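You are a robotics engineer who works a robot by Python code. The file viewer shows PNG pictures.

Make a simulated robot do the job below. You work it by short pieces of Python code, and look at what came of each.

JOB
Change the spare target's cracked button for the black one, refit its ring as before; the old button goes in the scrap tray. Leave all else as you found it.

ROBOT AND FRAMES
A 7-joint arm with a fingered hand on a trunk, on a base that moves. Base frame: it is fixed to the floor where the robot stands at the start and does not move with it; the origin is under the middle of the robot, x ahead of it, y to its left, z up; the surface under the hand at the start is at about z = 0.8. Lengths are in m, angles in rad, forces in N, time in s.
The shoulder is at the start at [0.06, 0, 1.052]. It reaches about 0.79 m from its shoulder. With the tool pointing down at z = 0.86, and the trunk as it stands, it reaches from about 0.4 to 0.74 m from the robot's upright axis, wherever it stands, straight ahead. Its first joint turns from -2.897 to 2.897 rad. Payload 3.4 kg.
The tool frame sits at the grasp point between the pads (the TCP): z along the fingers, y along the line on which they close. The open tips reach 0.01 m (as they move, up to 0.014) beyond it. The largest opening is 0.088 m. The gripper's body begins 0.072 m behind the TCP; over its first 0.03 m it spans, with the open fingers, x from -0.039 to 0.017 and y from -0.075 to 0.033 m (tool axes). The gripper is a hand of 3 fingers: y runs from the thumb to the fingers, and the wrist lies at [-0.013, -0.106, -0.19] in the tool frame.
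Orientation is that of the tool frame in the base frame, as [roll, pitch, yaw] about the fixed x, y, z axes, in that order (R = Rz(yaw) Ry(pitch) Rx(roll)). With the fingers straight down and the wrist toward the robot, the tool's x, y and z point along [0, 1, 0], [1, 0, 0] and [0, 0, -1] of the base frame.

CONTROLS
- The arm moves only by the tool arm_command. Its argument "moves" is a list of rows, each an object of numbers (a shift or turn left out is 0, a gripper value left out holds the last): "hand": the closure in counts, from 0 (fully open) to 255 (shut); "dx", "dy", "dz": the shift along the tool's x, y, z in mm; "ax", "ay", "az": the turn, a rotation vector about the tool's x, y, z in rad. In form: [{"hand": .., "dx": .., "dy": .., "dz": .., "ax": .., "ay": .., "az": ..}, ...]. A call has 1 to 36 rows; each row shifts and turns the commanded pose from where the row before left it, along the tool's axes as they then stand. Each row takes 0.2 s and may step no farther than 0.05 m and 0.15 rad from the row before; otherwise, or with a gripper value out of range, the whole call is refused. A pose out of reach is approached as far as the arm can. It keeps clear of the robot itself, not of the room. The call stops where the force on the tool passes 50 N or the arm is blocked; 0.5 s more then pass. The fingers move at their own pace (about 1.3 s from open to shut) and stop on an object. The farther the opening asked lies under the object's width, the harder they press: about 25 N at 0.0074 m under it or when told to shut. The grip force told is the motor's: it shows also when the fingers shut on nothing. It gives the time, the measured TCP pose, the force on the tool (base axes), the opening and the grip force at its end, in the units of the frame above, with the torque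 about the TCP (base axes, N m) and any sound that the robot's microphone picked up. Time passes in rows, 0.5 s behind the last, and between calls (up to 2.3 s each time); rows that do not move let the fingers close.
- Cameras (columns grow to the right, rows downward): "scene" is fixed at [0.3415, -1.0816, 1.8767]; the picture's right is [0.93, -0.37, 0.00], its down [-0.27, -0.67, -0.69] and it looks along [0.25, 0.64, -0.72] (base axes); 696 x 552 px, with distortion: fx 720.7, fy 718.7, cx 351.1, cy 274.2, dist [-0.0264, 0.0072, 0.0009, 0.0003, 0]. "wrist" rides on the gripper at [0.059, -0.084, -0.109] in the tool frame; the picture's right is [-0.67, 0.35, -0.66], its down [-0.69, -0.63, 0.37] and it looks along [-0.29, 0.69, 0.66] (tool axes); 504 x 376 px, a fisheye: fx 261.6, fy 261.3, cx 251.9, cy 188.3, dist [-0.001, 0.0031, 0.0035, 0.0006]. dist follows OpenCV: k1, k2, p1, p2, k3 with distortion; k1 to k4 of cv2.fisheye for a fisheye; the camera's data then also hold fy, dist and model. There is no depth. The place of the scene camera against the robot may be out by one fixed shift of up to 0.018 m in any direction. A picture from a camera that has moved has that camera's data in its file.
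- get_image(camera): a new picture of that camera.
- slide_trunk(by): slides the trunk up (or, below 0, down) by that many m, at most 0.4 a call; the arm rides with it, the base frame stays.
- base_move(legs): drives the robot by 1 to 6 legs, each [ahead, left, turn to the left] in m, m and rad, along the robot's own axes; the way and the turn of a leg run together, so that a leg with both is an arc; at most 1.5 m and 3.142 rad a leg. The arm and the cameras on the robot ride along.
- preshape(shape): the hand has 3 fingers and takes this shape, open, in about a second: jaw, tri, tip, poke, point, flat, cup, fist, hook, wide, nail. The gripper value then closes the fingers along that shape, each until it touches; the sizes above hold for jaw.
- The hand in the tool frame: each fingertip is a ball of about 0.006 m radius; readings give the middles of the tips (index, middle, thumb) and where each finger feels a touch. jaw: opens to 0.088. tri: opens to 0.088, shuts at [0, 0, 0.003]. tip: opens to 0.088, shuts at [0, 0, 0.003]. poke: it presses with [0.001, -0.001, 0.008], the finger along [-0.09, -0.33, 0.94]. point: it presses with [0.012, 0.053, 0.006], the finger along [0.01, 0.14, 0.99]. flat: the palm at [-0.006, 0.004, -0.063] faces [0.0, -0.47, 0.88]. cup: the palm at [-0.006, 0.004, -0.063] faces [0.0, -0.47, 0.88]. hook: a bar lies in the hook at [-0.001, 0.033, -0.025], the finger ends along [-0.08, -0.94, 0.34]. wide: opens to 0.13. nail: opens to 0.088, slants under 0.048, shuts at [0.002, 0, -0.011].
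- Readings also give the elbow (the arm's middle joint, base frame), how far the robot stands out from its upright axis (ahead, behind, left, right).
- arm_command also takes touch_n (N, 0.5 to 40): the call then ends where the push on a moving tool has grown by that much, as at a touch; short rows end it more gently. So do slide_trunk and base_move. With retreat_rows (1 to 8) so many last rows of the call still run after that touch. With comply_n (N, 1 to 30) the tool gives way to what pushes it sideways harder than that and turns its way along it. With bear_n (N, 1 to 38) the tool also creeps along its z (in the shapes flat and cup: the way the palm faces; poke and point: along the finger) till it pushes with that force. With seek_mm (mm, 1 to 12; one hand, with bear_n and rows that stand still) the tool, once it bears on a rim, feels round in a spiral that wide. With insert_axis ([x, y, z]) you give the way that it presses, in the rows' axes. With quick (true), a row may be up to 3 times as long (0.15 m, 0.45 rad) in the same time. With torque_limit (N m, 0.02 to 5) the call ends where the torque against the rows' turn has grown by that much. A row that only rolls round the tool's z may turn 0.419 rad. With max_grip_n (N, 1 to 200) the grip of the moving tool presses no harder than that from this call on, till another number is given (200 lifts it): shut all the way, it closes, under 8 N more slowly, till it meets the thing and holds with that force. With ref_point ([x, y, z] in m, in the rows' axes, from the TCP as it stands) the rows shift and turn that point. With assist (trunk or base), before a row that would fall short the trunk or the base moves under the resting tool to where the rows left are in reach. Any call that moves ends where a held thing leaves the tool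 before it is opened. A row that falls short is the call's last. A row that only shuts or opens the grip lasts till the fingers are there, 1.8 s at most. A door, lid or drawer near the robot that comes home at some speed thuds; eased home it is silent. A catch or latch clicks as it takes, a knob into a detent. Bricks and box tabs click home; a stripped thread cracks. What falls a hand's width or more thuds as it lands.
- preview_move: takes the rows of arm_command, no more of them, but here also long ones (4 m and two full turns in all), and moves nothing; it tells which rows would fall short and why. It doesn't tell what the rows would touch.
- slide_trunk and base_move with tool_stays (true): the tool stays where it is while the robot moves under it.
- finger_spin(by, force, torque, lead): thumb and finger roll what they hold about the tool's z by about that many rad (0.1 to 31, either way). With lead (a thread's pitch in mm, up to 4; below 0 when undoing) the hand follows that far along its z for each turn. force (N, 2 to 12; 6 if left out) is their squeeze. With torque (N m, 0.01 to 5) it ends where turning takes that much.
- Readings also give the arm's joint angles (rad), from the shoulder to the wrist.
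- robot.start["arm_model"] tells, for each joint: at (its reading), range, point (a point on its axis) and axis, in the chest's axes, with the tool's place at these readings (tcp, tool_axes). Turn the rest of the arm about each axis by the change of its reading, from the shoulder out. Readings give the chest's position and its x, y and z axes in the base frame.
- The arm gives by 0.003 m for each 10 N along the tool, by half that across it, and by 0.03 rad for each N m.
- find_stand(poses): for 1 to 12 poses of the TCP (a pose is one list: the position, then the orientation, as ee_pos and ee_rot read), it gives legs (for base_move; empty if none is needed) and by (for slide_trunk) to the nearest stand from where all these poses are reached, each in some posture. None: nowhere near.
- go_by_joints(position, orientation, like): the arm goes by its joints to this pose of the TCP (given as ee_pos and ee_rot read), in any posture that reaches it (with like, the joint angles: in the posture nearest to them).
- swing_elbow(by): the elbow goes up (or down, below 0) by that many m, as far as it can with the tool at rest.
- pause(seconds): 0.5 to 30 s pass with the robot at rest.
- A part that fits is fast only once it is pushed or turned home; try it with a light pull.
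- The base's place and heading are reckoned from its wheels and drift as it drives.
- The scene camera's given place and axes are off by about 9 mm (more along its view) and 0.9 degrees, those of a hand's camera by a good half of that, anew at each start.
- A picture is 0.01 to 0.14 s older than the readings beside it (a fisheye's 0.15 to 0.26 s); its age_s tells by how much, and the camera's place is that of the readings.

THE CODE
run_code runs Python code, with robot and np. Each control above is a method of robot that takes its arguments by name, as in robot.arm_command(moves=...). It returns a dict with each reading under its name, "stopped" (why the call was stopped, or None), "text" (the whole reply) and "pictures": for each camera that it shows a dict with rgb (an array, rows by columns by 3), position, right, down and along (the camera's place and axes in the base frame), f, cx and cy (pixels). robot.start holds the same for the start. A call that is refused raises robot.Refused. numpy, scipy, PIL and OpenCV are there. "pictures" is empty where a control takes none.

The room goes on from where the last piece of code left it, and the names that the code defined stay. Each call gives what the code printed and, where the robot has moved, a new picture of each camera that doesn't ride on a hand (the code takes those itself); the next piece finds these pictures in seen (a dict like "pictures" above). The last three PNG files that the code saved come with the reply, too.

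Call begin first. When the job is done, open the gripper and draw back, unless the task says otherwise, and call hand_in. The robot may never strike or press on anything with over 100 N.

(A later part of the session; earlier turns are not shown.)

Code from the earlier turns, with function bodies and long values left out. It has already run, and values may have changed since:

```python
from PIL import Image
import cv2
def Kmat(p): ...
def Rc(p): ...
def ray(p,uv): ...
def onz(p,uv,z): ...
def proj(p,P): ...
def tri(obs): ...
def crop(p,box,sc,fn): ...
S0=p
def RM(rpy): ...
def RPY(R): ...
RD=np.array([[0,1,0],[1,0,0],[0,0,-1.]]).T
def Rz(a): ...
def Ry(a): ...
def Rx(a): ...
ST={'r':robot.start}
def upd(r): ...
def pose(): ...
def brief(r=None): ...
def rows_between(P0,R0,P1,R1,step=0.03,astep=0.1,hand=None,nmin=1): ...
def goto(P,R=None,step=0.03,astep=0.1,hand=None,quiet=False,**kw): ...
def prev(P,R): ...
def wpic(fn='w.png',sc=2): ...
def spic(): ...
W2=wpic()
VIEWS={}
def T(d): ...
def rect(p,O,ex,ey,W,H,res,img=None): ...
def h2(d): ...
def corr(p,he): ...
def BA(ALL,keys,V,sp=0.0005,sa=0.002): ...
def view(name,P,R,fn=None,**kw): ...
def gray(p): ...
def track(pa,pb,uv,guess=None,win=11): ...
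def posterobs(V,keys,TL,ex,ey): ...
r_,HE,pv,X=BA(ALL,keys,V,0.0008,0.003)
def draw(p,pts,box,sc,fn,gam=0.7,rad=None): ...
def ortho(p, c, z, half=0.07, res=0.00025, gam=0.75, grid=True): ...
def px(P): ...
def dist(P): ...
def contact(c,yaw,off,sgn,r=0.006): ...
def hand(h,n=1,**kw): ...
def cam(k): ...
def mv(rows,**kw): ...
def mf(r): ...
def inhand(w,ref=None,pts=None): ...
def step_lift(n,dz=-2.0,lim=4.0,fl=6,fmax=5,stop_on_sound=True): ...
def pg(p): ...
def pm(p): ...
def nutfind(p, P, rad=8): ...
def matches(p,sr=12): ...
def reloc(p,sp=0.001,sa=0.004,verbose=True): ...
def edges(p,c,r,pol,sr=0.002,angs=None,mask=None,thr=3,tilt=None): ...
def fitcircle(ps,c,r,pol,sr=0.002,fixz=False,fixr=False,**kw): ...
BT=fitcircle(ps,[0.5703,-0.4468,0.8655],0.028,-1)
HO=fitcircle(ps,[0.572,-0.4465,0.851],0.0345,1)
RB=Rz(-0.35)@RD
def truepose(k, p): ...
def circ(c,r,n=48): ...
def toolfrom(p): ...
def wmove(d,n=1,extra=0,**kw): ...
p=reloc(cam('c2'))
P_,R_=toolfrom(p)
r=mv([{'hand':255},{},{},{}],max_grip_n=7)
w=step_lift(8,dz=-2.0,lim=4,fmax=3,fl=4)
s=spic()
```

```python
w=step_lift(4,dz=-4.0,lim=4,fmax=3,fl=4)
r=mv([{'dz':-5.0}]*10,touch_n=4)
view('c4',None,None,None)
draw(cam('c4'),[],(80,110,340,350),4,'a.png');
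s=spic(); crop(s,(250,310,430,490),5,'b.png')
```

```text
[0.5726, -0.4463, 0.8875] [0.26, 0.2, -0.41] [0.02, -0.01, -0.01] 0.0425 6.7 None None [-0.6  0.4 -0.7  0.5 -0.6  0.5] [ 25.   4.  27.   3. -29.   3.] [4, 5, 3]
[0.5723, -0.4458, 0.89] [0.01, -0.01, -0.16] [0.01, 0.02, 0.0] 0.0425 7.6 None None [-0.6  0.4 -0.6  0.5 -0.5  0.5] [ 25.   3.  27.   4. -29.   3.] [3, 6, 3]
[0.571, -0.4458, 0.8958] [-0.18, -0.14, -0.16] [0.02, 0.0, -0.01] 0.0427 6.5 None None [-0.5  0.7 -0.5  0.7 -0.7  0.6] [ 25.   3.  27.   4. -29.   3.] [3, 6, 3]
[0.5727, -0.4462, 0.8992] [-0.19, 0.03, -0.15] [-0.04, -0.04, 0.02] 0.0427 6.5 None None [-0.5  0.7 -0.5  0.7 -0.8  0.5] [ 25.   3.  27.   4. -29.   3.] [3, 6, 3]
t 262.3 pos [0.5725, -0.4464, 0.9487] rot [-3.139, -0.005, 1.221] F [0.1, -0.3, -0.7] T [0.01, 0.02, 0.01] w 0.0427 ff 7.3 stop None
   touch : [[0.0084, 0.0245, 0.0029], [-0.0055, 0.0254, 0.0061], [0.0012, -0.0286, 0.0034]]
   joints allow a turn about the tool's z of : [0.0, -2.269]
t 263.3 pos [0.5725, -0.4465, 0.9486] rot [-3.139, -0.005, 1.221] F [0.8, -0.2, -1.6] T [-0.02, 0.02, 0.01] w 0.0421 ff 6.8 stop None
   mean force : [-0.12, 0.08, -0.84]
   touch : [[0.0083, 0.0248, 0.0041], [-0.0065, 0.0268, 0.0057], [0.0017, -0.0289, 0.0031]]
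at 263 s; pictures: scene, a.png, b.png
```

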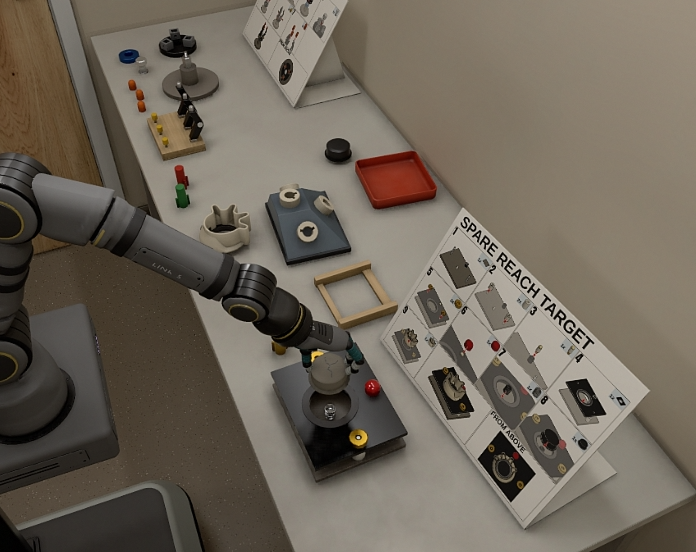

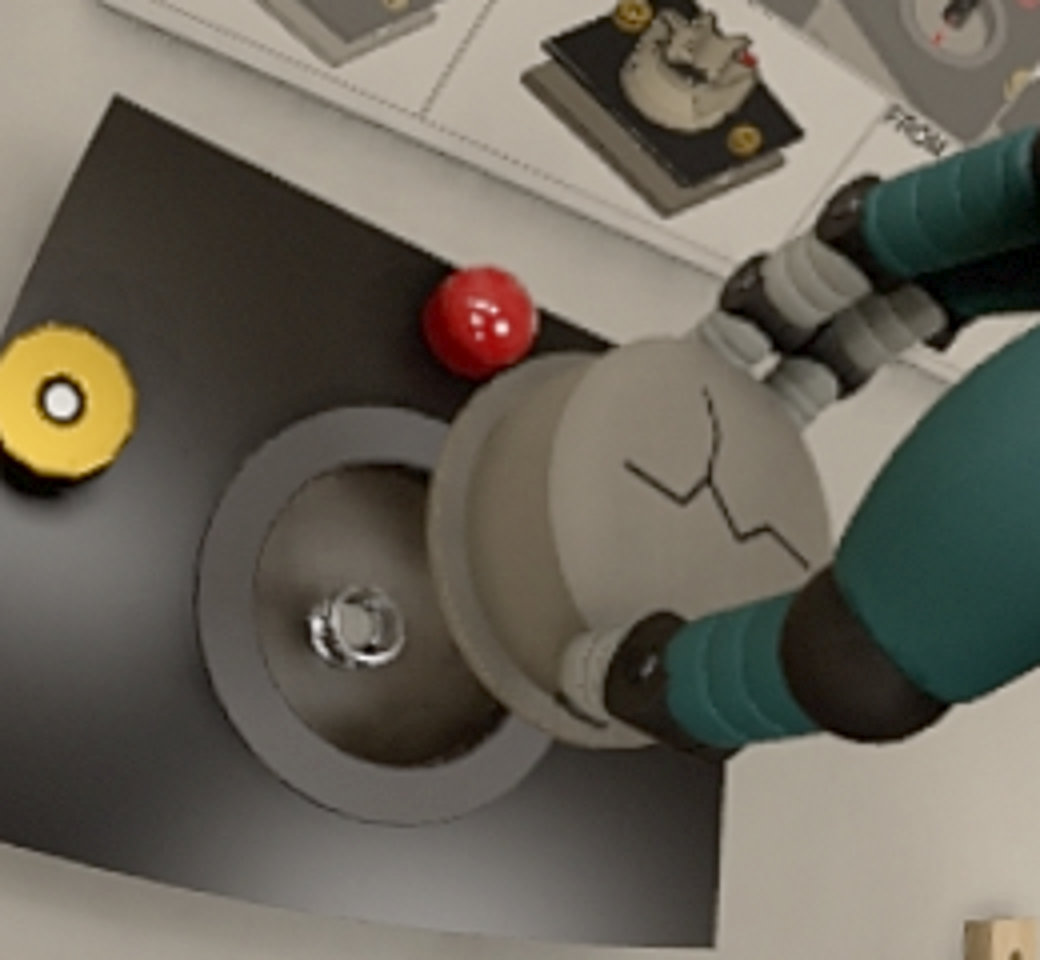

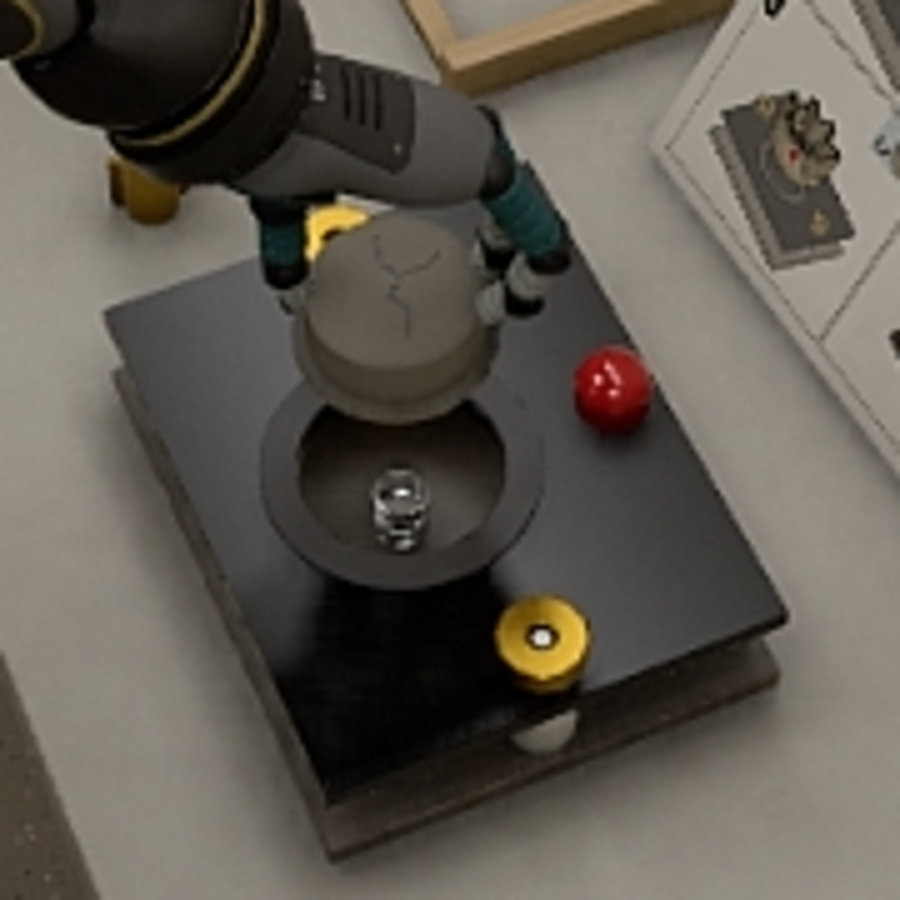

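```python
S1=dict(S0); S1['position']=S0['position']-np.array([0.061,-0.297,0])
print('plate corner rel base',tri([(S0,(58,330)),(S1,(118,455))]), tri([(S0,(33,209)),(S1,(92,305))]))
print('base corner',tri([(S0,(128,400)),(S1,(182,490))]))
tr=ortho(cam('L2'),(0.87,0.12),0.813,half=0.16,res=0.0005,grid=False);tr2=ortho(cam('L1'),(0.87,0.12),0.813,half=0.16,res=0.0005,grid=False)
for im in (tr,tr2):
    for x in np.arange(0.75,1.03,0.05):
        for y in np.arange(0,0.28,0.05):
            cv2.circle(im,(int((0.28-y)/0.0005),int((1.03-x)/0.0005)),2,(0,0,255) if abs(y-0.1)<1e-6 or abs(x-0.9)<1e-6 else (0,160,0),-1)
Image.fromarray(np.hstack([tr,tr2])).save('a.png')
crop(W2 if False else VIEWS['W2'],(0,230,260,376),4,'b.png')
```

```text
plate corner rel base (array([ 0.151 , -0.1166,  0.8628]), [array([-0.,  0.]), array([ 0., -0.])]) (array([0.1635, 0.1121, 0.9689]), [array([ 3. , -1.5]), array([-3.3,  1.9])])
base corner (array([0.2005, 0.0806, 0.3409]), [array([ 2.3, -1.4]), array([-2.5,  1.6])])
at 263 s; pictures: a.png, b.png
```

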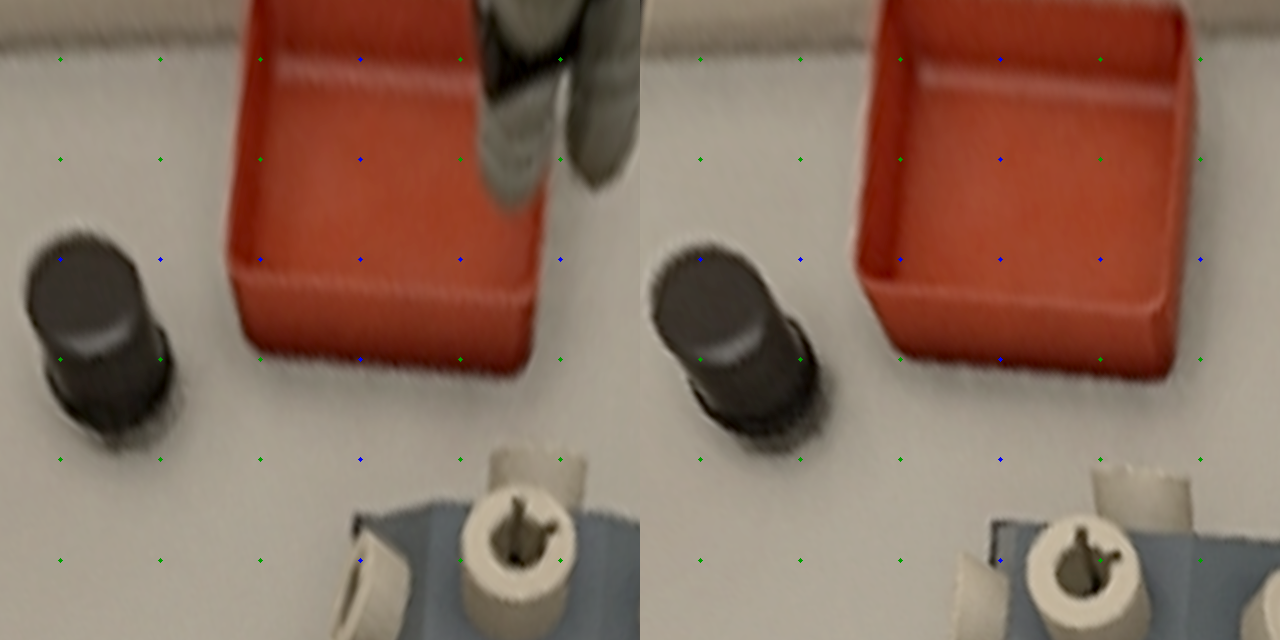

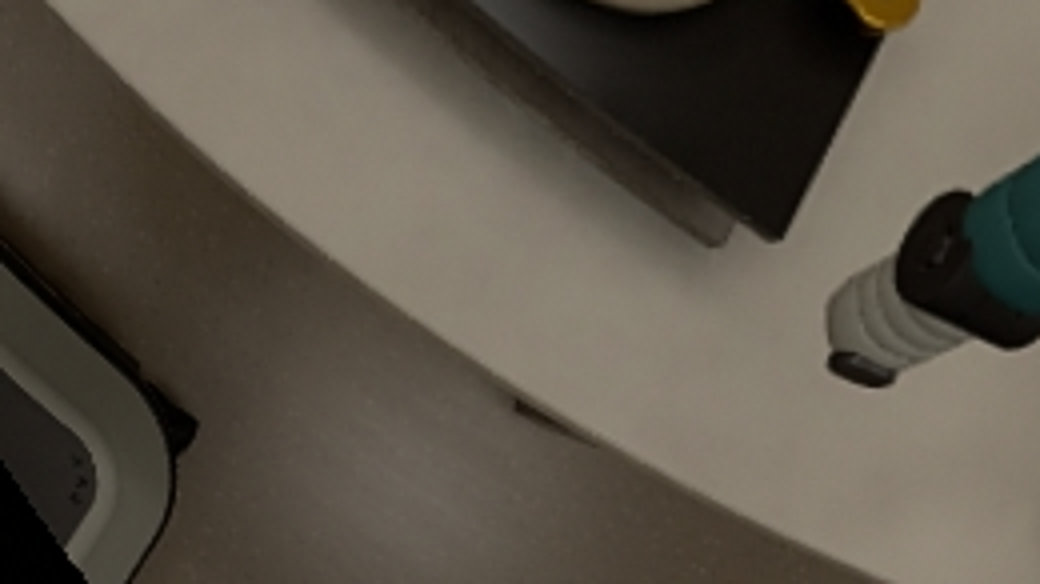

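```python
goto([0.57,-0.44,1.0],RB,step=0.01)
goto([0.54,-0.30,1.0],RD,step=0.015,astep=0.05)
r=upd(robot.base_move(legs=[[0.05,0.39,0],[0.075,0,0]])); print(r['text'])
view('t0',None,None,'a.png')
prev([0.912,0.085,0.845],RD)
```

```text
t 265.0 pos [0.5702, -0.4397, 1.0021] rot [-3.141, 0.004, 1.219] F [0.2, 0.3, -0.2] T [0.03, 0.03, 0.0] w 0.0414 ff 7.5 stop None
   touch : [[0.0088, 0.0245, 0.0042], [-0.0061, 0.0259, 0.0054], [-0.0001, -0.0287, 0.0014]]
   joints allow a turn about the tool's z of : [0.0, -2.269]
t 267.5 pos [0.541, -0.3001, 0.9985] rot [3.141, 0.002, 1.571] F [1.0, 0.0, 0.4] T [0.02, 0.0, 0.03] w 0.0414 ff 6.6 stop None
   touch : [[0.0077, 0.0243, 0.0042], [-0.006, 0.0261, 0.0048], [-0.0003, -0.0287, 0.0026]]
   joints allow a turn about the tool's z of : [0.0, 0.0]
clock: 270.7
ee_pos: [0.6644, 0.0944, 0.9998]
ee_rot: [3.141, 0.002, 1.57]
force: [0.4, 0.6, 0.0]
torque: [0.0, -0.01, 0.0]
grip_width: 0.0414
finger_force: 7.0
shape: tri
fingertips: [[0.0088, 0.0251, 0.0043], [-0.0069, 0.0266, 0.004], [-0.0003, -0.029, 0.0016]]
touch: [[0.0082, 0.0243, 0.0037], [-0.0056, 0.0257, 0.005], [-0.0006, -0.0285, 0.0022]]
joint angles: [-0.248, -0.019, -0.291, 2.105, 0.059, 0.412, -0.096]
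elbow: [0.2728, 0.0966, 1.3128]
trunk travel left (down, up): [-0.525, 0.065]
robot x, y, heading: [0.1829, 0.0984, -0.001]
stands out: [0.536, 0.259, 0.254, 0.252]
chest position: [0.1829, 0.0964, 1.0525]
chest axes: [[1.0, -0.0024, 0.0014], [0.0024, 1.0, -0.0006], [-0.0014, 0.0006, 1.0]]
t 271.7 pos [0.665, 0.0943, 0.9995] rot [-3.141, 0.002, 1.57] F [-0.5, -0.9, -0.8] T [-0.02, 0.0, -0.02] w 0.0414 ff 7.0 stop None
   mean force : [0.0, -0.36, -0.29]
   touch : [[0.0076, 0.0238, 0.0036], [-0.0052, 0.0265, 0.0047], [0.0006, -0.0287, 0.0015]]
every row is in reach
fingertips at the last pose, as now bent (base frame): [[0.938, 0.093, 0.841], [0.94, 0.078, 0.841], [0.883, 0.085, 0.843]]
at 272 s; pictures: scene, a.png
```

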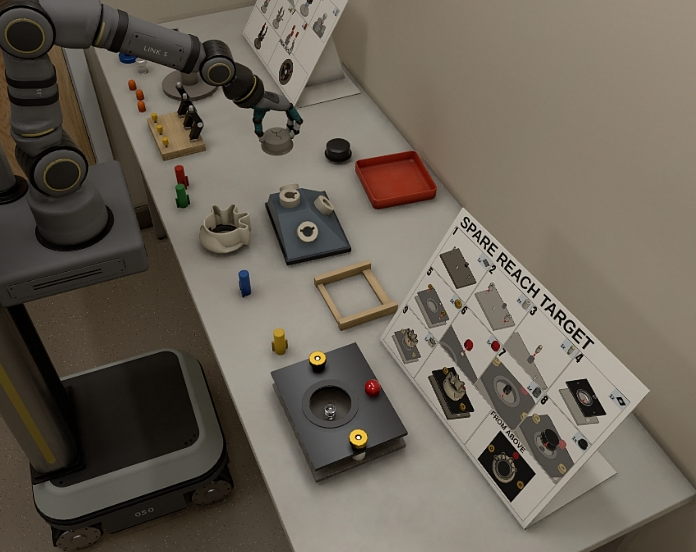

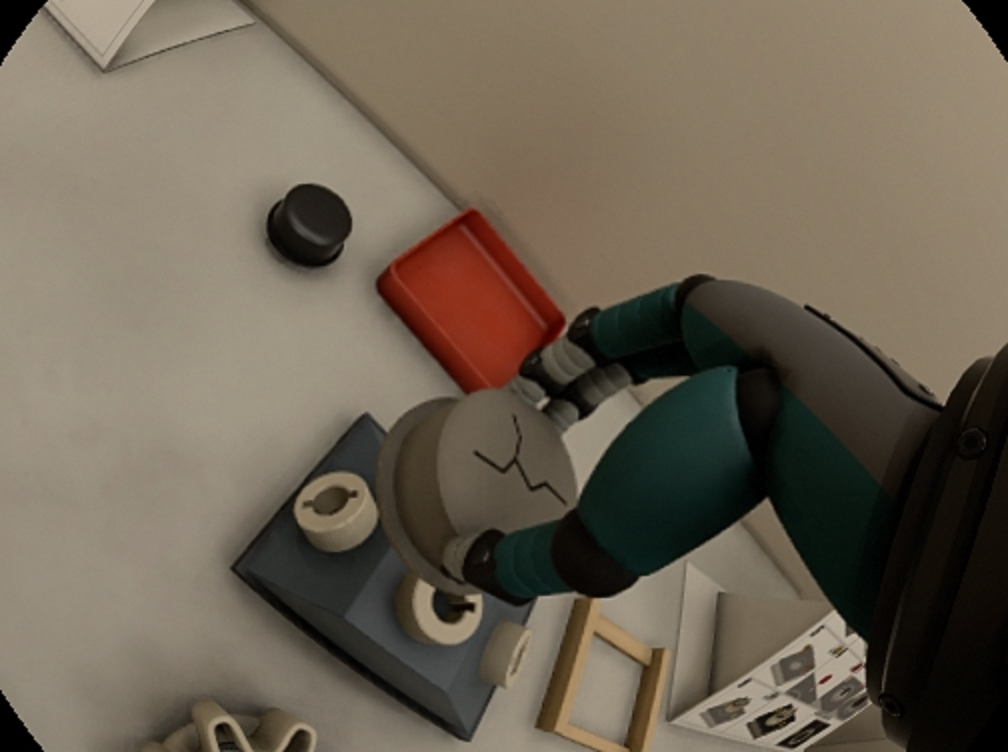

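```python
view('t1',[0.82,0.03,0.96],RD,None,step=0.015)
view('t2',[0.905,0.085,0.91],RD,'b.png',step=0.01)
def gridortho(p,c,z,half,res,step=0.02):
    im=ortho(p,c,z,half=half,res=res,grid=False)
    for i in np.arange(-half,half+1e-9,step):
        for j in np.arange(-half,half+1e-9,step):
            cv2.circle(im,(int(round((half+i)/res)),int(round((half+j)/res))),1,(0,255,0) if abs(i)>1e-6 and abs(j)>1e-6 else (0,0,255),-1)
    return im
Image.fromarray(np.hstack([gridortho(cam(k),(0.91,0.085),0.838,0.1,0.0004) for k in('t0','t1','t2')])).save('a.png')
```

```text
t 275.7 pos [0.8201, 0.0306, 0.9604] rot [3.141, 0.002, 1.57] F [0.4, 0.1, -0.4] T [0.0, 0.02, 0.0] w 0.0415 ff 7.0 stop None
   mean force : [-0.26, -0.12, -0.6]
   touch : [[0.0081, 0.0243, 0.0036], [-0.0074, 0.024, 0.0052], [0.0003, -0.0295, 0.0034]]
t 279.9 pos [0.9075, 0.0845, 0.9098] rot [-3.139, -0.006, 1.573] F [0.4, 0.7, -0.1] T [-0.02, 0.01, 0.02] w 0.0424 ff 7.4 stop None
   mean force : [-0.06, 0.07, -0.39]
   touch : [[0.0085, 0.0239, 0.0025], [-0.0061, 0.026, 0.0054], [0.0005, -0.0287, 0.0028]]
at 280 s; pictures: scene, b.png, a.png
```

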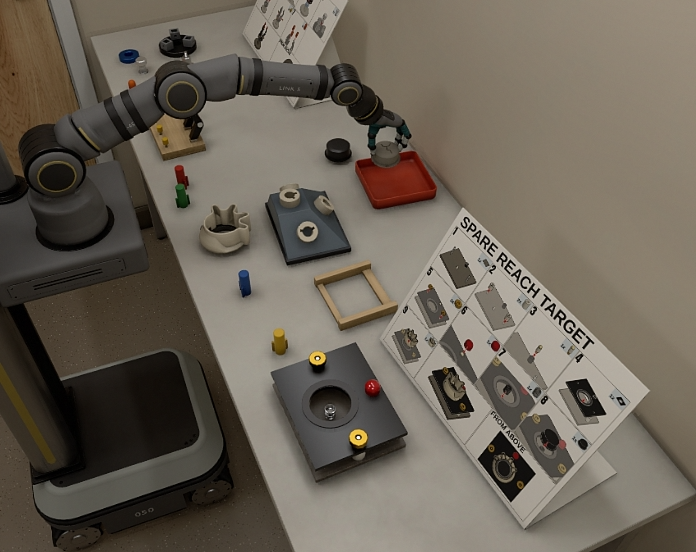

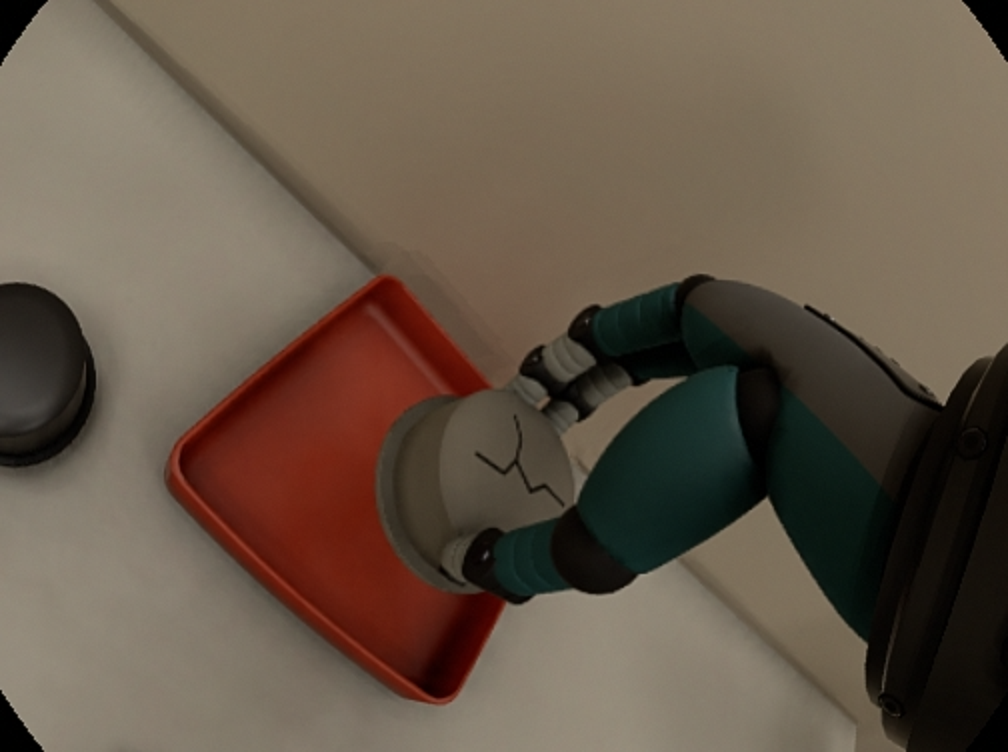

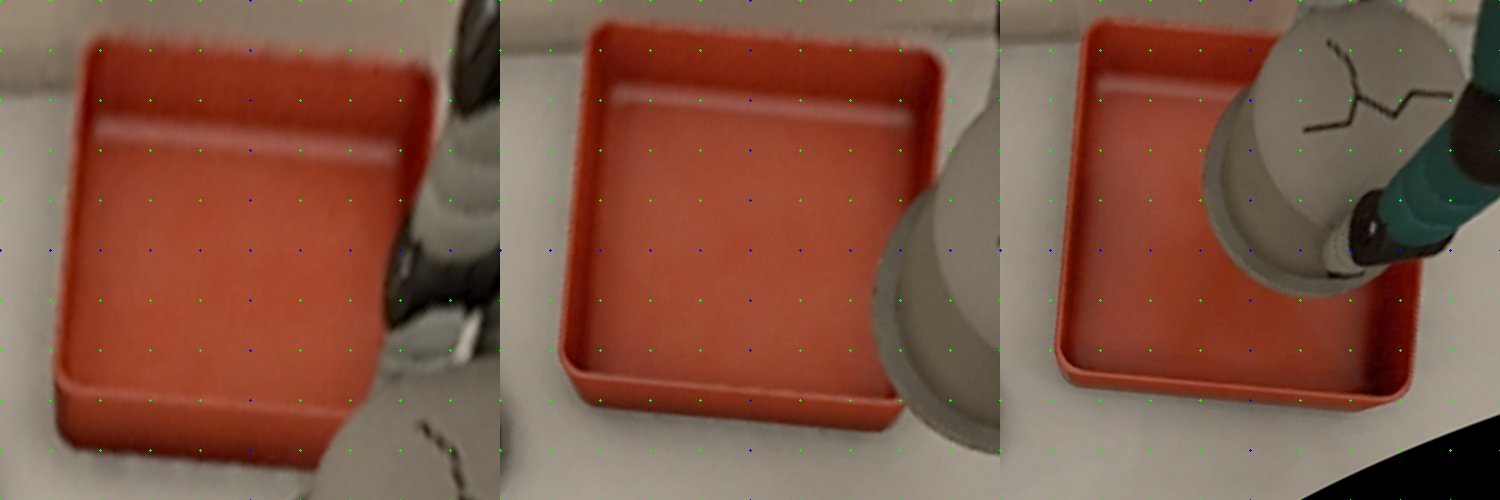

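```python
goto([0.915,0.085,0.865],RD,step=0.006,touch_n=3)
upd(robot.pause(seconds=0.5))
r=wmove([0,0,-0.036],30,touch_n=1.8)
view('t3',None,None,'a.png')
```

```text
t 282.2 pos [0.9129, 0.0828, 0.8645] rot [3.139, 0.007, 1.57] F [-0.4, 0.3, -1.6] T [-0.01, -0.01, 0.01] w 0.0424 ff 7.1 stop None
   touch : [[0.008, 0.0246, 0.0029], [-0.0059, 0.0258, 0.0048], [0.0, -0.0289, 0.0027]]
   joints allow a turn about the tool's z of : [0.524, -0.175]
t 288.4 pos [0.9131, 0.0848, 0.8375] rot [3.139, 0.007, 1.572] F [-0.1, 0.2, 0.9] T [0.01, 0.0, 0.0] w 0.0418 ff 6.9 stop stopped in row 26: the force on the tool changed by as much as was asked; the commanded pose now lies on the row's line, as far along as the tool got
   touch : [[0.007, 0.024, 0.0037], [-0.0066, 0.0262, 0.0048], [0.0003, -0.0291, 0.003]]
   joints allow a turn about the tool's z of : [0.524, -0.175]
   stopped in row 26 : the force on the tool changed by as much as was asked; the commanded pose now lies on the row's line, as far along as the tool got
t 289.4 pos [0.9131, 0.0848, 0.8375] rot [3.139, 0.007, 1.572] F [0.0, -0.4, 0.3] T [-0.01, -0.02, -0.01] w 0.0418 ff 7.0 stop None
   mean force : [-0.14, 0.23, 0.18]
   touch : [[0.0073, 0.0243, 0.0039], [-0.0058, 0.0263, 0.0049], [0.0, -0.0285, 0.0027]]
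at 289 s; pictures: scene, a.png
```

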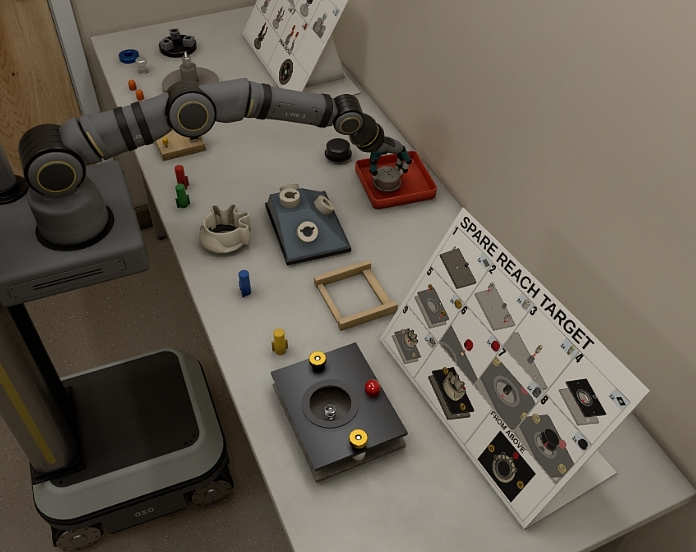

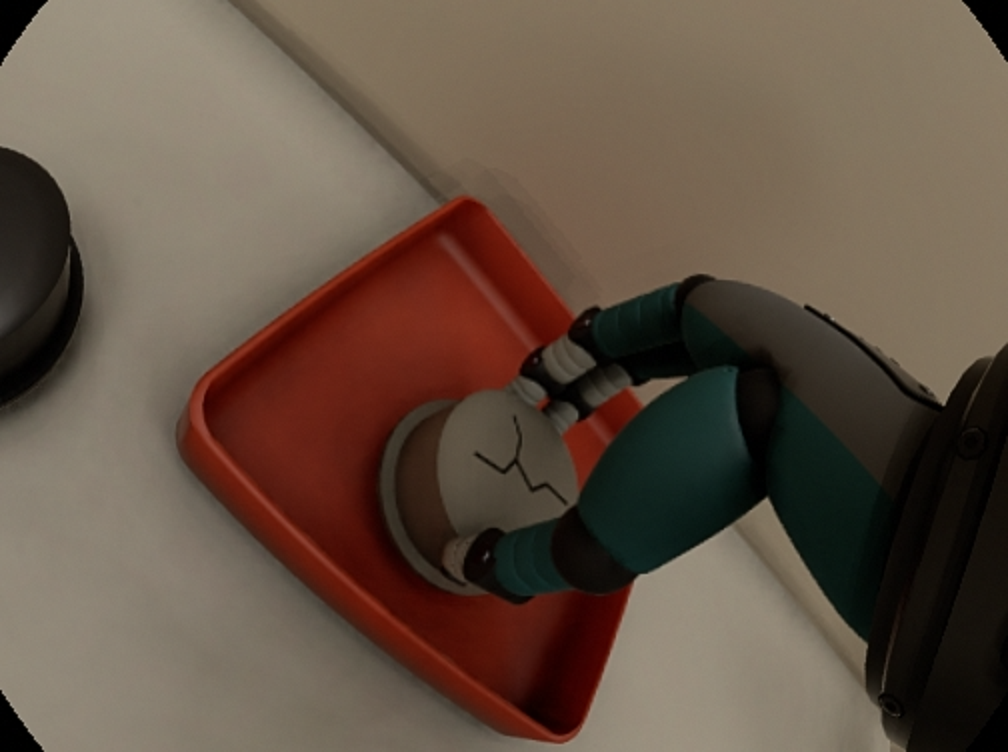

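```python
r=mv([{'hand':100},{},{}]); print(r['fingertips'])
r=mv([{'hand':65},{},{}]); print(r['fingertips'])
view('t4',None,None,'a.png')
```

```text
t 290.9 pos [0.9131, 0.0848, 0.8373] rot [3.139, 0.007, 1.572] F [0.1, 0.5, -0.3] T [-0.01, 0.02, -0.03] w 0.0547 ff 0.1 stop None
   mean force : [0.15, -0.09, 0.16]
   joints allow a turn about the tool's z of : [0.524, -0.175]
[[0.0075, 0.0324, 0.0043], [-0.0078, 0.0337, 0.0024], [0.0002, -0.0339, 0.0028]]
t 291.9 pos [0.9132, 0.0848, 0.8374] rot [3.139, 0.007, 1.572] F [0.2, 0.1, -0.6] T [-0.05, 0.04, 0.01] w 0.0656 ff 0.0 stop None
   mean force : [0.02, -0.04, 0.13]
   joints allow a turn about the tool's z of : [0.524, -0.175]
[[0.0069, 0.0372, 0.004], [-0.0077, 0.0388, 0.0029], [0.0007, -0.0386, 0.0028]]
t 292.9 pos [0.9132, 0.0848, 0.8374] rot [3.139, 0.007, 1.572] F [0.1, -0.9, -0.3] T [0.01, 0.0, 0.02] w 0.0656 ff 0.0 stop None
   mean force : [0.07, 0.2, -0.08]
at 293 s; pictures: scene, a.png
```

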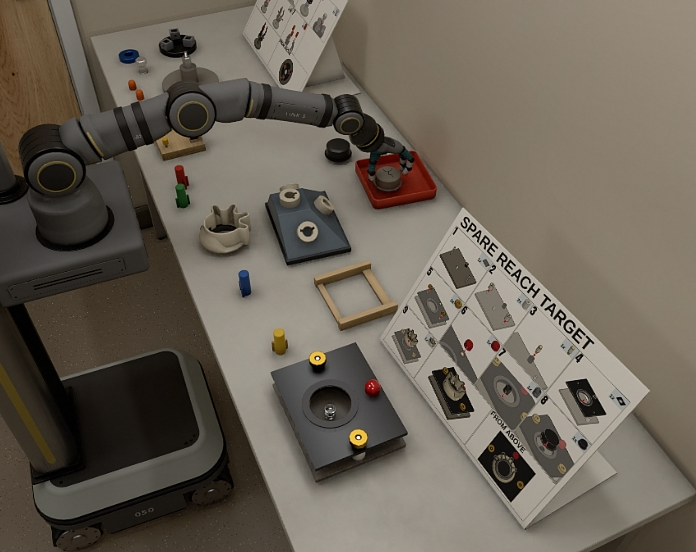

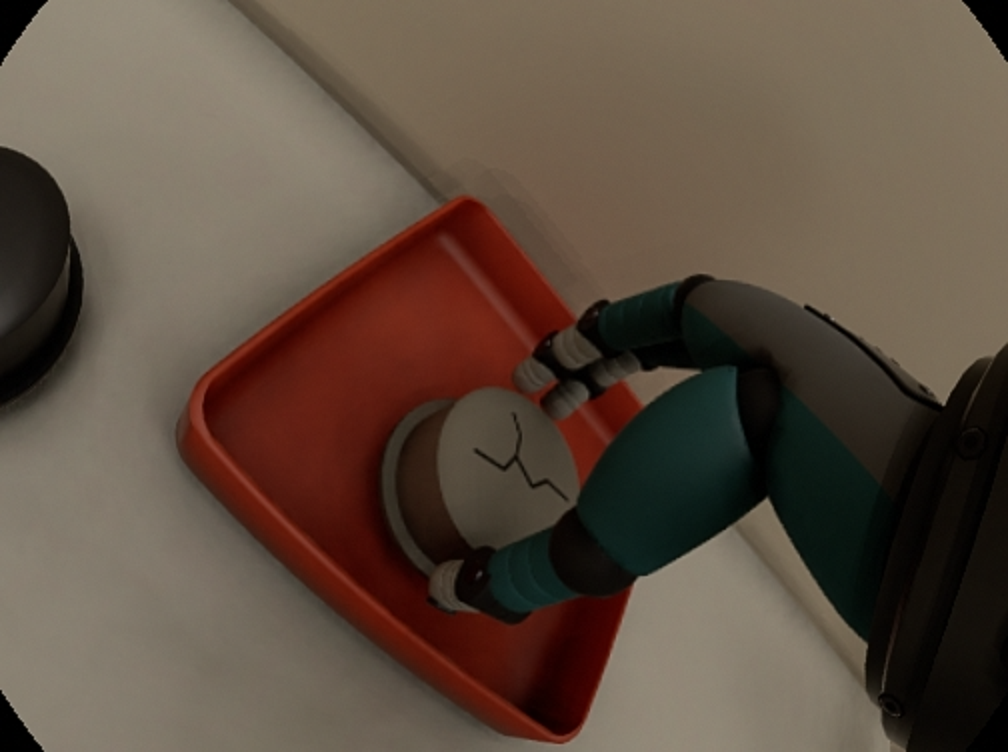

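```python
r=wmove([0,0,0.04],8,touch_n=3)
goto([0.88,0.10,0.93],RD,step=0.015)
view('n0',[0.86,0.165,0.93],RD,None,step=0.015,hand=20)
view('n1',[0.82,0.22,0.92],Rz(0.6)@RD,None,step=0.015)
view('n2',[0.80,0.20,0.91],Rz(-0.4)@RD,None,step=0.015)
view('n3',[0.845,0.225,0.90],Rz(0.15)@RD,None,step=0.015)
NK=['n0','n1','n2','n3']
ims=[(255*(VIEWS[k]['rgb']/255.)**0.7).astype(np.uint8) for k in NK]
Image.fromarray(np.vstack([np.hstack(ims[:2]),np.hstack(ims[2:])])).resize((1512,1128),Image.BICUBIC).save('b.png')
Image.fromarray(np.vstack([np.hstack([ortho(cam(k),(0.845,0.225),z,half=0.05,res=0.00027,gam=0.5) for k in NK]) for z in(0.840,0.818)])).save('a.png')
```

```text
t 295.0 pos [0.9138, 0.0851, 0.8772] rot [3.139, 0.007, 1.572] F [-0.1, 0.2, -0.4] T [0.06, 0.0, 0.0] w 0.0656 ff 0.0 stop None
   joints allow a turn about the tool's z of : [0.524, -0.349]
t 296.5 pos [0.8791, 0.0996, 0.9309] rot [3.141, -0.002, 1.57] F [0.3, -0.2, -0.4] T [0.01, 0.03, 0.0] w 0.0656 ff 0.0 stop None
   joints allow a turn about the tool's z of : [0.873, -0.698]
t 299.0 pos [0.8602, 0.165, 0.9292] rot [3.141, -0.002, 1.57] F [-0.9, 0.5, 0.2] T [0.0, -0.01, 0.0] w 0.0798 ff 0.0 stop None
   mean force : [0.1, 0.06, -0.15]
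t 301.9 pos [0.821, 0.2195, 0.9209] rot [-3.141, -0.001, 2.169] F [-0.4, 0.6, 0.5] T [0.01, 0.02, 0.0] w 0.0798 ff 0.1 stop None
   mean force : [0.08, -0.19, 0.27]
t 305.7 pos [0.7989, 0.2008, 0.9107] rot [-3.141, -0.001, 1.174] F [0.4, -0.1, 0.0] T [-0.01, 0.02, 0.01] w 0.0798 ff 0.1 stop None
   mean force : [0.18, 0.0, 0.0]
t 308.6 pos [0.8458, 0.2246, 0.8992] rot [3.141, -0.001, 1.717] F [-0.4, -1.2, 0.1] T [0.01, 0.03, 0.01] w 0.0798 ff 0.1 stop None
   mean force : [0.1, 0.28, 0.07]
at 309 s; pictures: scene, b.png, a.png
```

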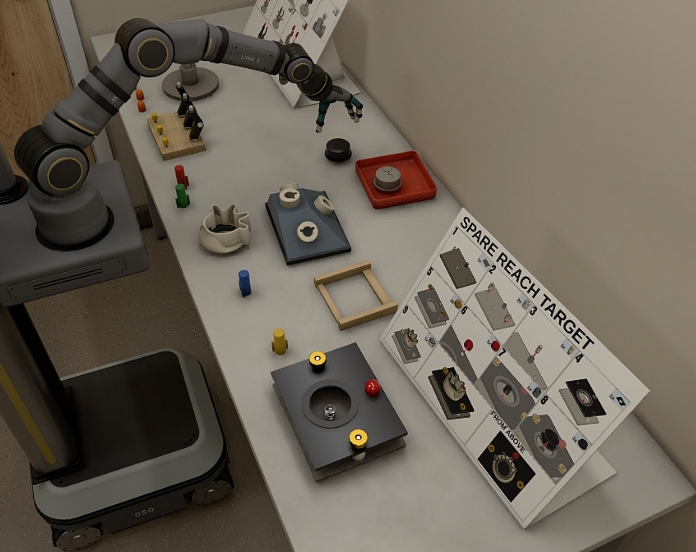

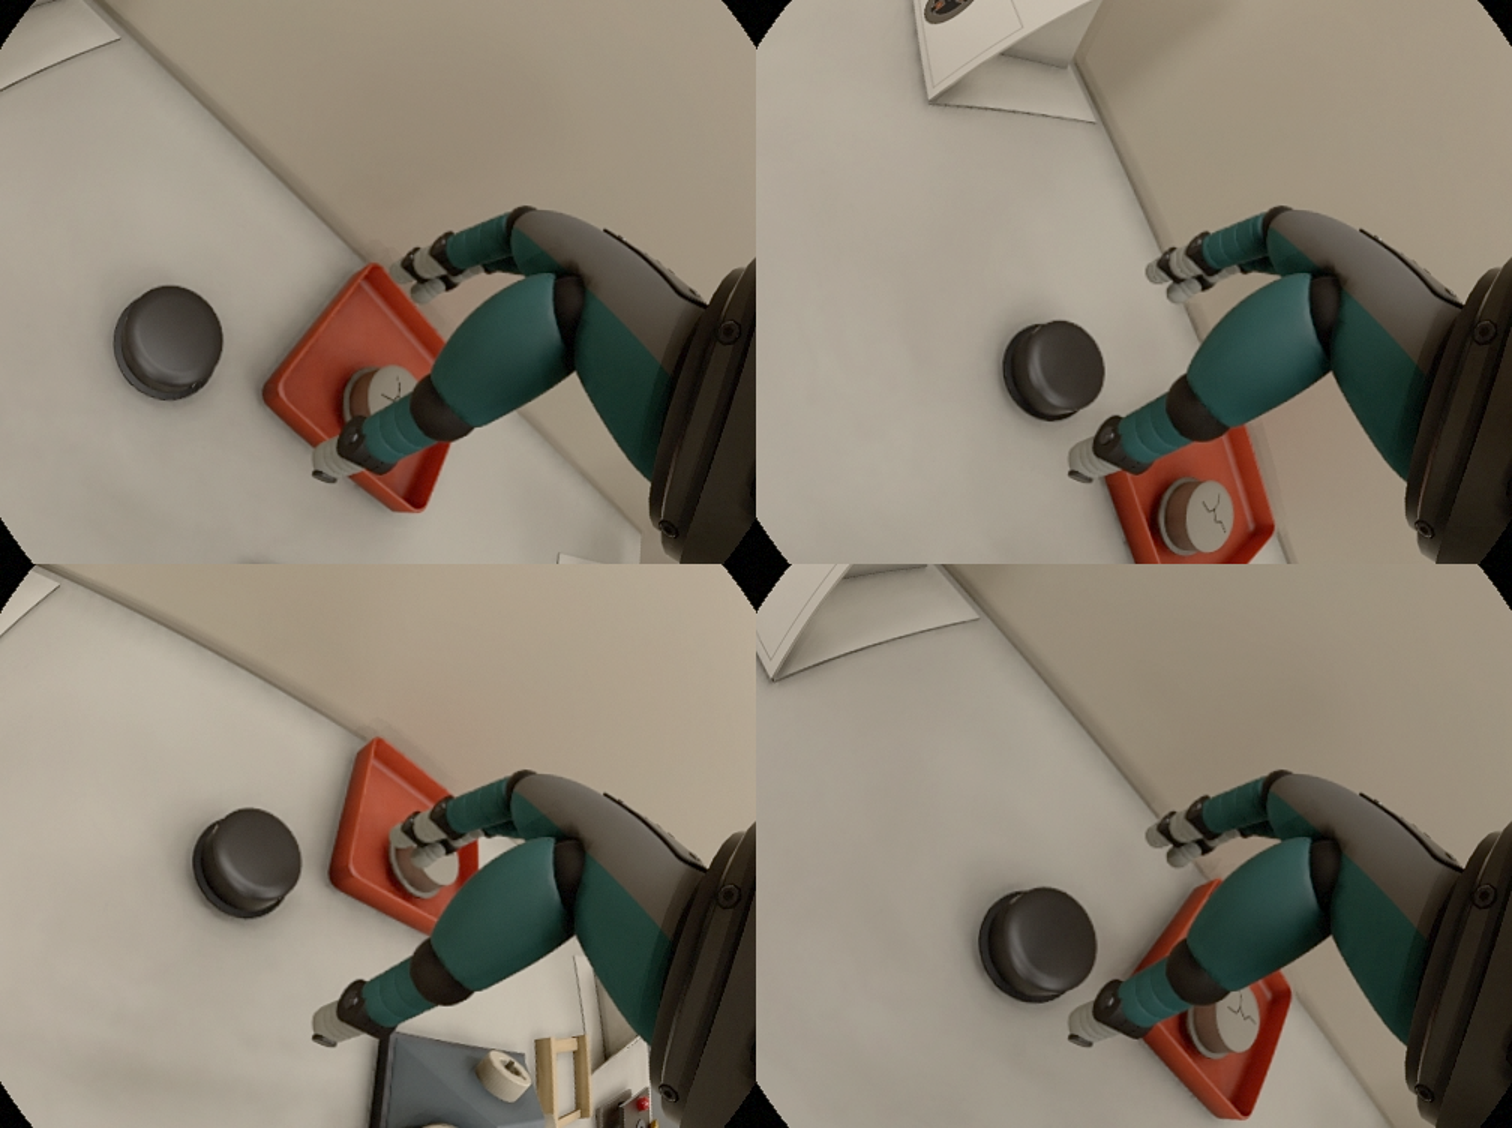

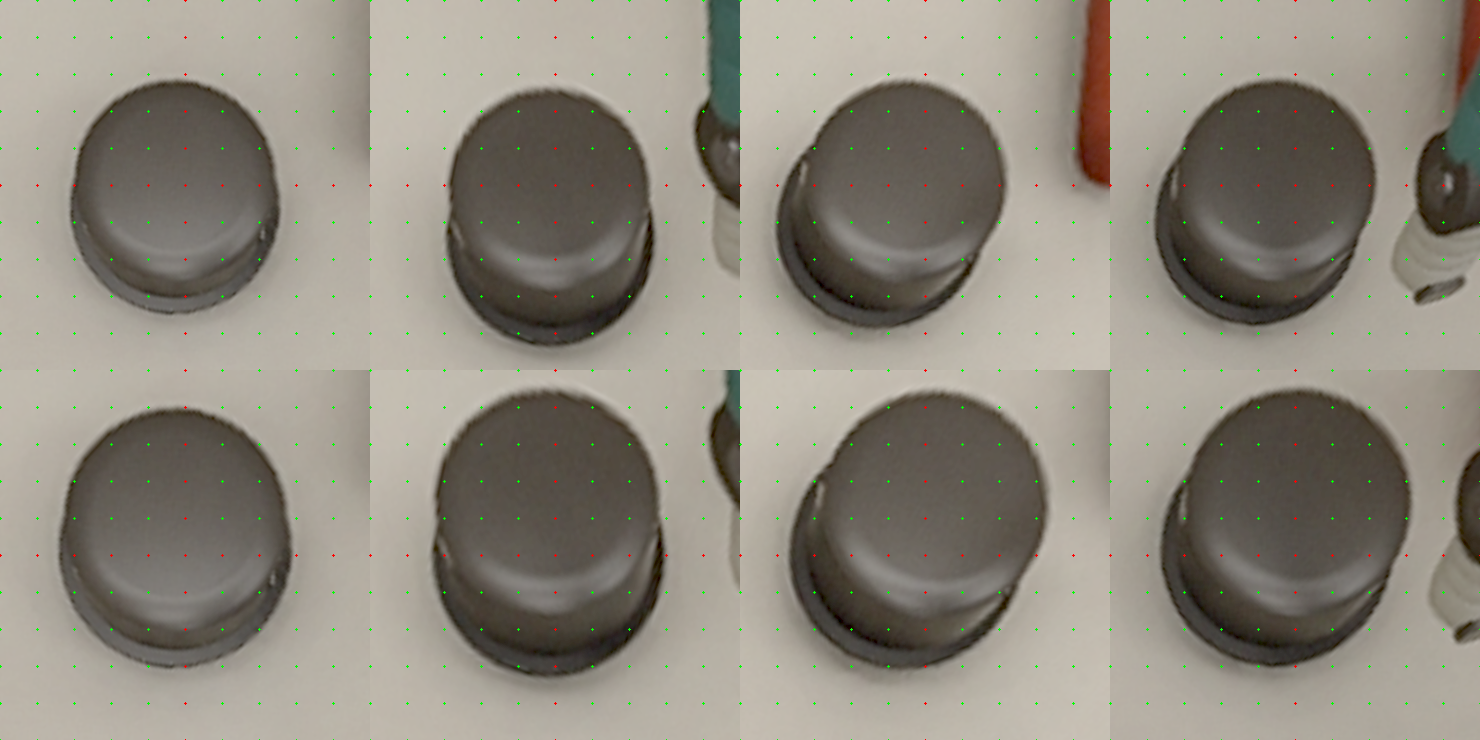

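```python
ps=[cam(k) for k in NK]
FT=fitcircle(ps,[0.846,0.228,0.840],0.0265,1,sr=0.003,angs=np.arange(-85,70,3))
FF=fitcircle(ps,[0.845,0.228,0.818],0.031,1,sr=0.003,angs=np.arange(100,240,3))
for k in NK:
    fitcircle([cam(k)],FT[:3],FT[3],1,fixz=True,angs=np.arange(-85,70,3))
    fitcircle([cam(k)],FF[:3],FF[3],1,fixz=True,angs=np.arange(100,240,3))
```

```text
circle [0.8494 0.2274 0.8349 0.027 ] n [52, 51, 34, 30] med mm 0.31
circle [0.8493 0.2274 0.8098 0.033 ] n [47, 47, 42, 24] med mm 0.278
circle [0.8483 0.2278 0.8349 0.0279] n [52] med mm 0.088
circle [0.8484 0.2279 0.8098 0.0323] n [47] med mm 0.094
circle [0.8477 0.227  0.8349 0.0279] n [52] med mm 0.095
circle [0.848  0.2271 0.8098 0.032 ] n [47] med mm 0.096
circle [0.8491 0.2285 0.8349 0.028 ] n [52] med mm 0.095
circle [0.8498 0.2282 0.8098 0.0327] n [47] med mm 0.092
circle [0.8496 0.2289 0.8349 0.0279] n [52] med mm 0.095
circle [0.85   0.2287 0.8098 0.0322] n [47] med mm 0.092
at 309 s; pictures: none, as the robot has not moved
```

```python
CN=np.array([0.848,0.2277]); RN=Rz(0.15)@RD
goto([CN[0],CN[1],0.86],RN,step=0.01,touch_n=3)
upd(robot.pause(seconds=0.5))
goto([CN[0],CN[1],0.833],RN,step=0.005,touch_n=3)
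view('n4',None,None,'a.png')
r=wmove([0,0,-0.016],16,touch_n=1.8)
view('n5',None,None,None)
fitcircle([cam('n4'),cam('n5')],[0.848,0.2277,0.8365],0.0275,1,fixz=True,angs=np.arange(-85,70,3))
fitcircle([cam('n4'),cam('n5')],[0.848,0.2277,0.8145],0.032,1,fixz=True,angs=np.arange(90,200,3));
```

```text
t 310.6 pos [0.8474, 0.2279, 0.8595] rot [3.141, -0.001, 1.717] F [0.0, 0.0, 0.5] T [0.02, -0.02, 0.01] w 0.0798 ff 0.2 stop None
   joints allow a turn about the tool's z of : [1.047, -0.873]
t 312.8 pos [0.8478, 0.2248, 0.8335] rot [-3.141, 0.0, 1.727] F [-0.4, 0.3, -0.9] T [-0.01, 0.0, -0.02] w 0.0798 ff 0.2 stop None
   joints allow a turn about the tool's z of : [1.047, -0.873]
t 313.8 pos [0.8476, 0.225, 0.8334] rot [-3.141, 0.0, 1.728] F [0.6, 0.2, -0.1] T [-0.03, -0.01, 0.03] w 0.0798 ff 0.0 stop None
   mean force : [-0.35, -0.05, -0.07]
t 317.3 pos [0.8497, 0.2267, 0.8176] rot [-3.141, 0.0, 1.728] F [0.0, -0.4, 0.4] T [-0.02, -0.02, 0.0] w 0.0798 ff 0.0 stop None
   joints allow a turn about the tool's z of : [1.047, -0.873]
t 318.3 pos [0.8498, 0.2266, 0.8175] rot [-3.141, 0.0, 1.728] F [-0.1, -1.5, 0.4] T [-0.03, 0.01, 0.06] w 0.0798 ff 0.1 stop None
   mean force : [-0.13, 0.28, -0.1]
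circle [0.8472 0.2289 0.8365 0.0282] n [37, 7] med mm 0.099
circle [0.8454 0.2308 0.8145 0.0304] n [37, 33] med mm 0.108
at 318 s; pictures: scene, a.png
```

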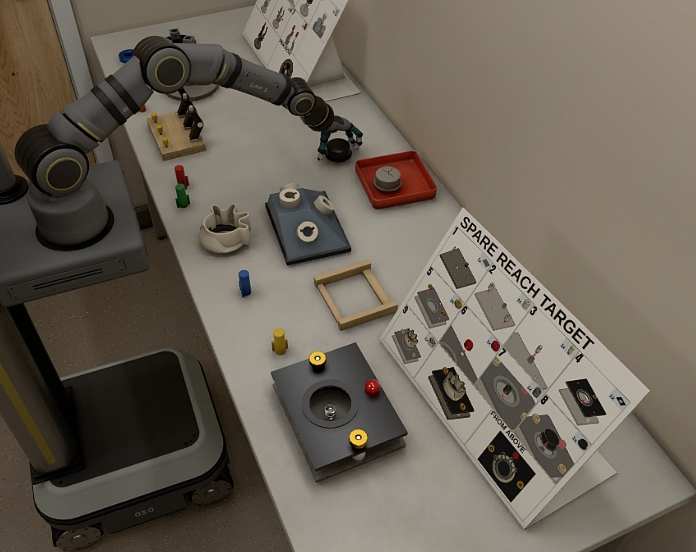

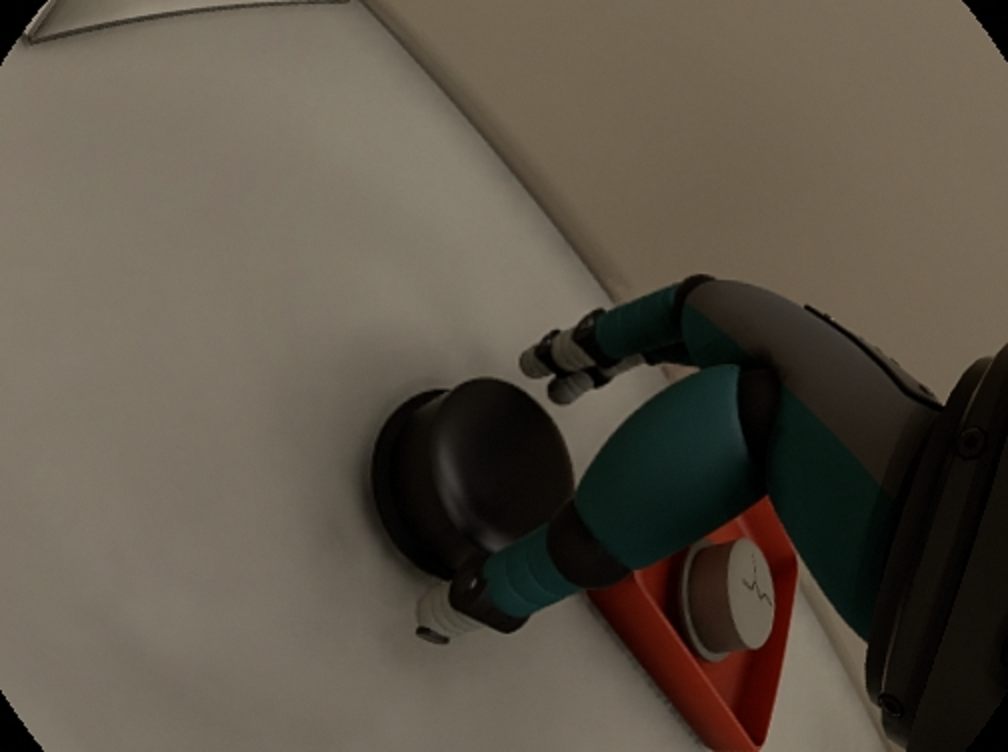

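```python
r=wmove([0,0,-0.009],12,touch_n=1.8)
view('n6',None,None,'a.png')
print(ST['r']['fingertips'])
```

```text
t 321.1 pos [0.8479, 0.2276, 0.8091] rot [3.141, 0.0, 1.728] F [-0.1, 0.6, 0.7] T [0.02, -0.01, 0.03] w 0.0798 ff 0.0 stop None
   touch : [None, [-0.0098, 0.0482, 0.0102], None]
   joints allow a turn about the tool's z of : [1.047, -0.873]
t 322.1 pos [0.8481, 0.2278, 0.8094] rot [3.139, 0.0, 1.724] F [0.7, -0.4, 1.6] T [0.0, -0.13, -0.04] w 0.0806 ff 0.0 stop None
   mean force : [-0.06, -0.1, 1.11]
   touch : [None, [-0.0089, 0.0497, 0.0097], None]
[[0.0071, 0.0456, 0.0034], [-0.0072, 0.0472, 0.0035], [0.0006, -0.0479, 0.0019]]
at 322 s; pictures: scene, a.png
```

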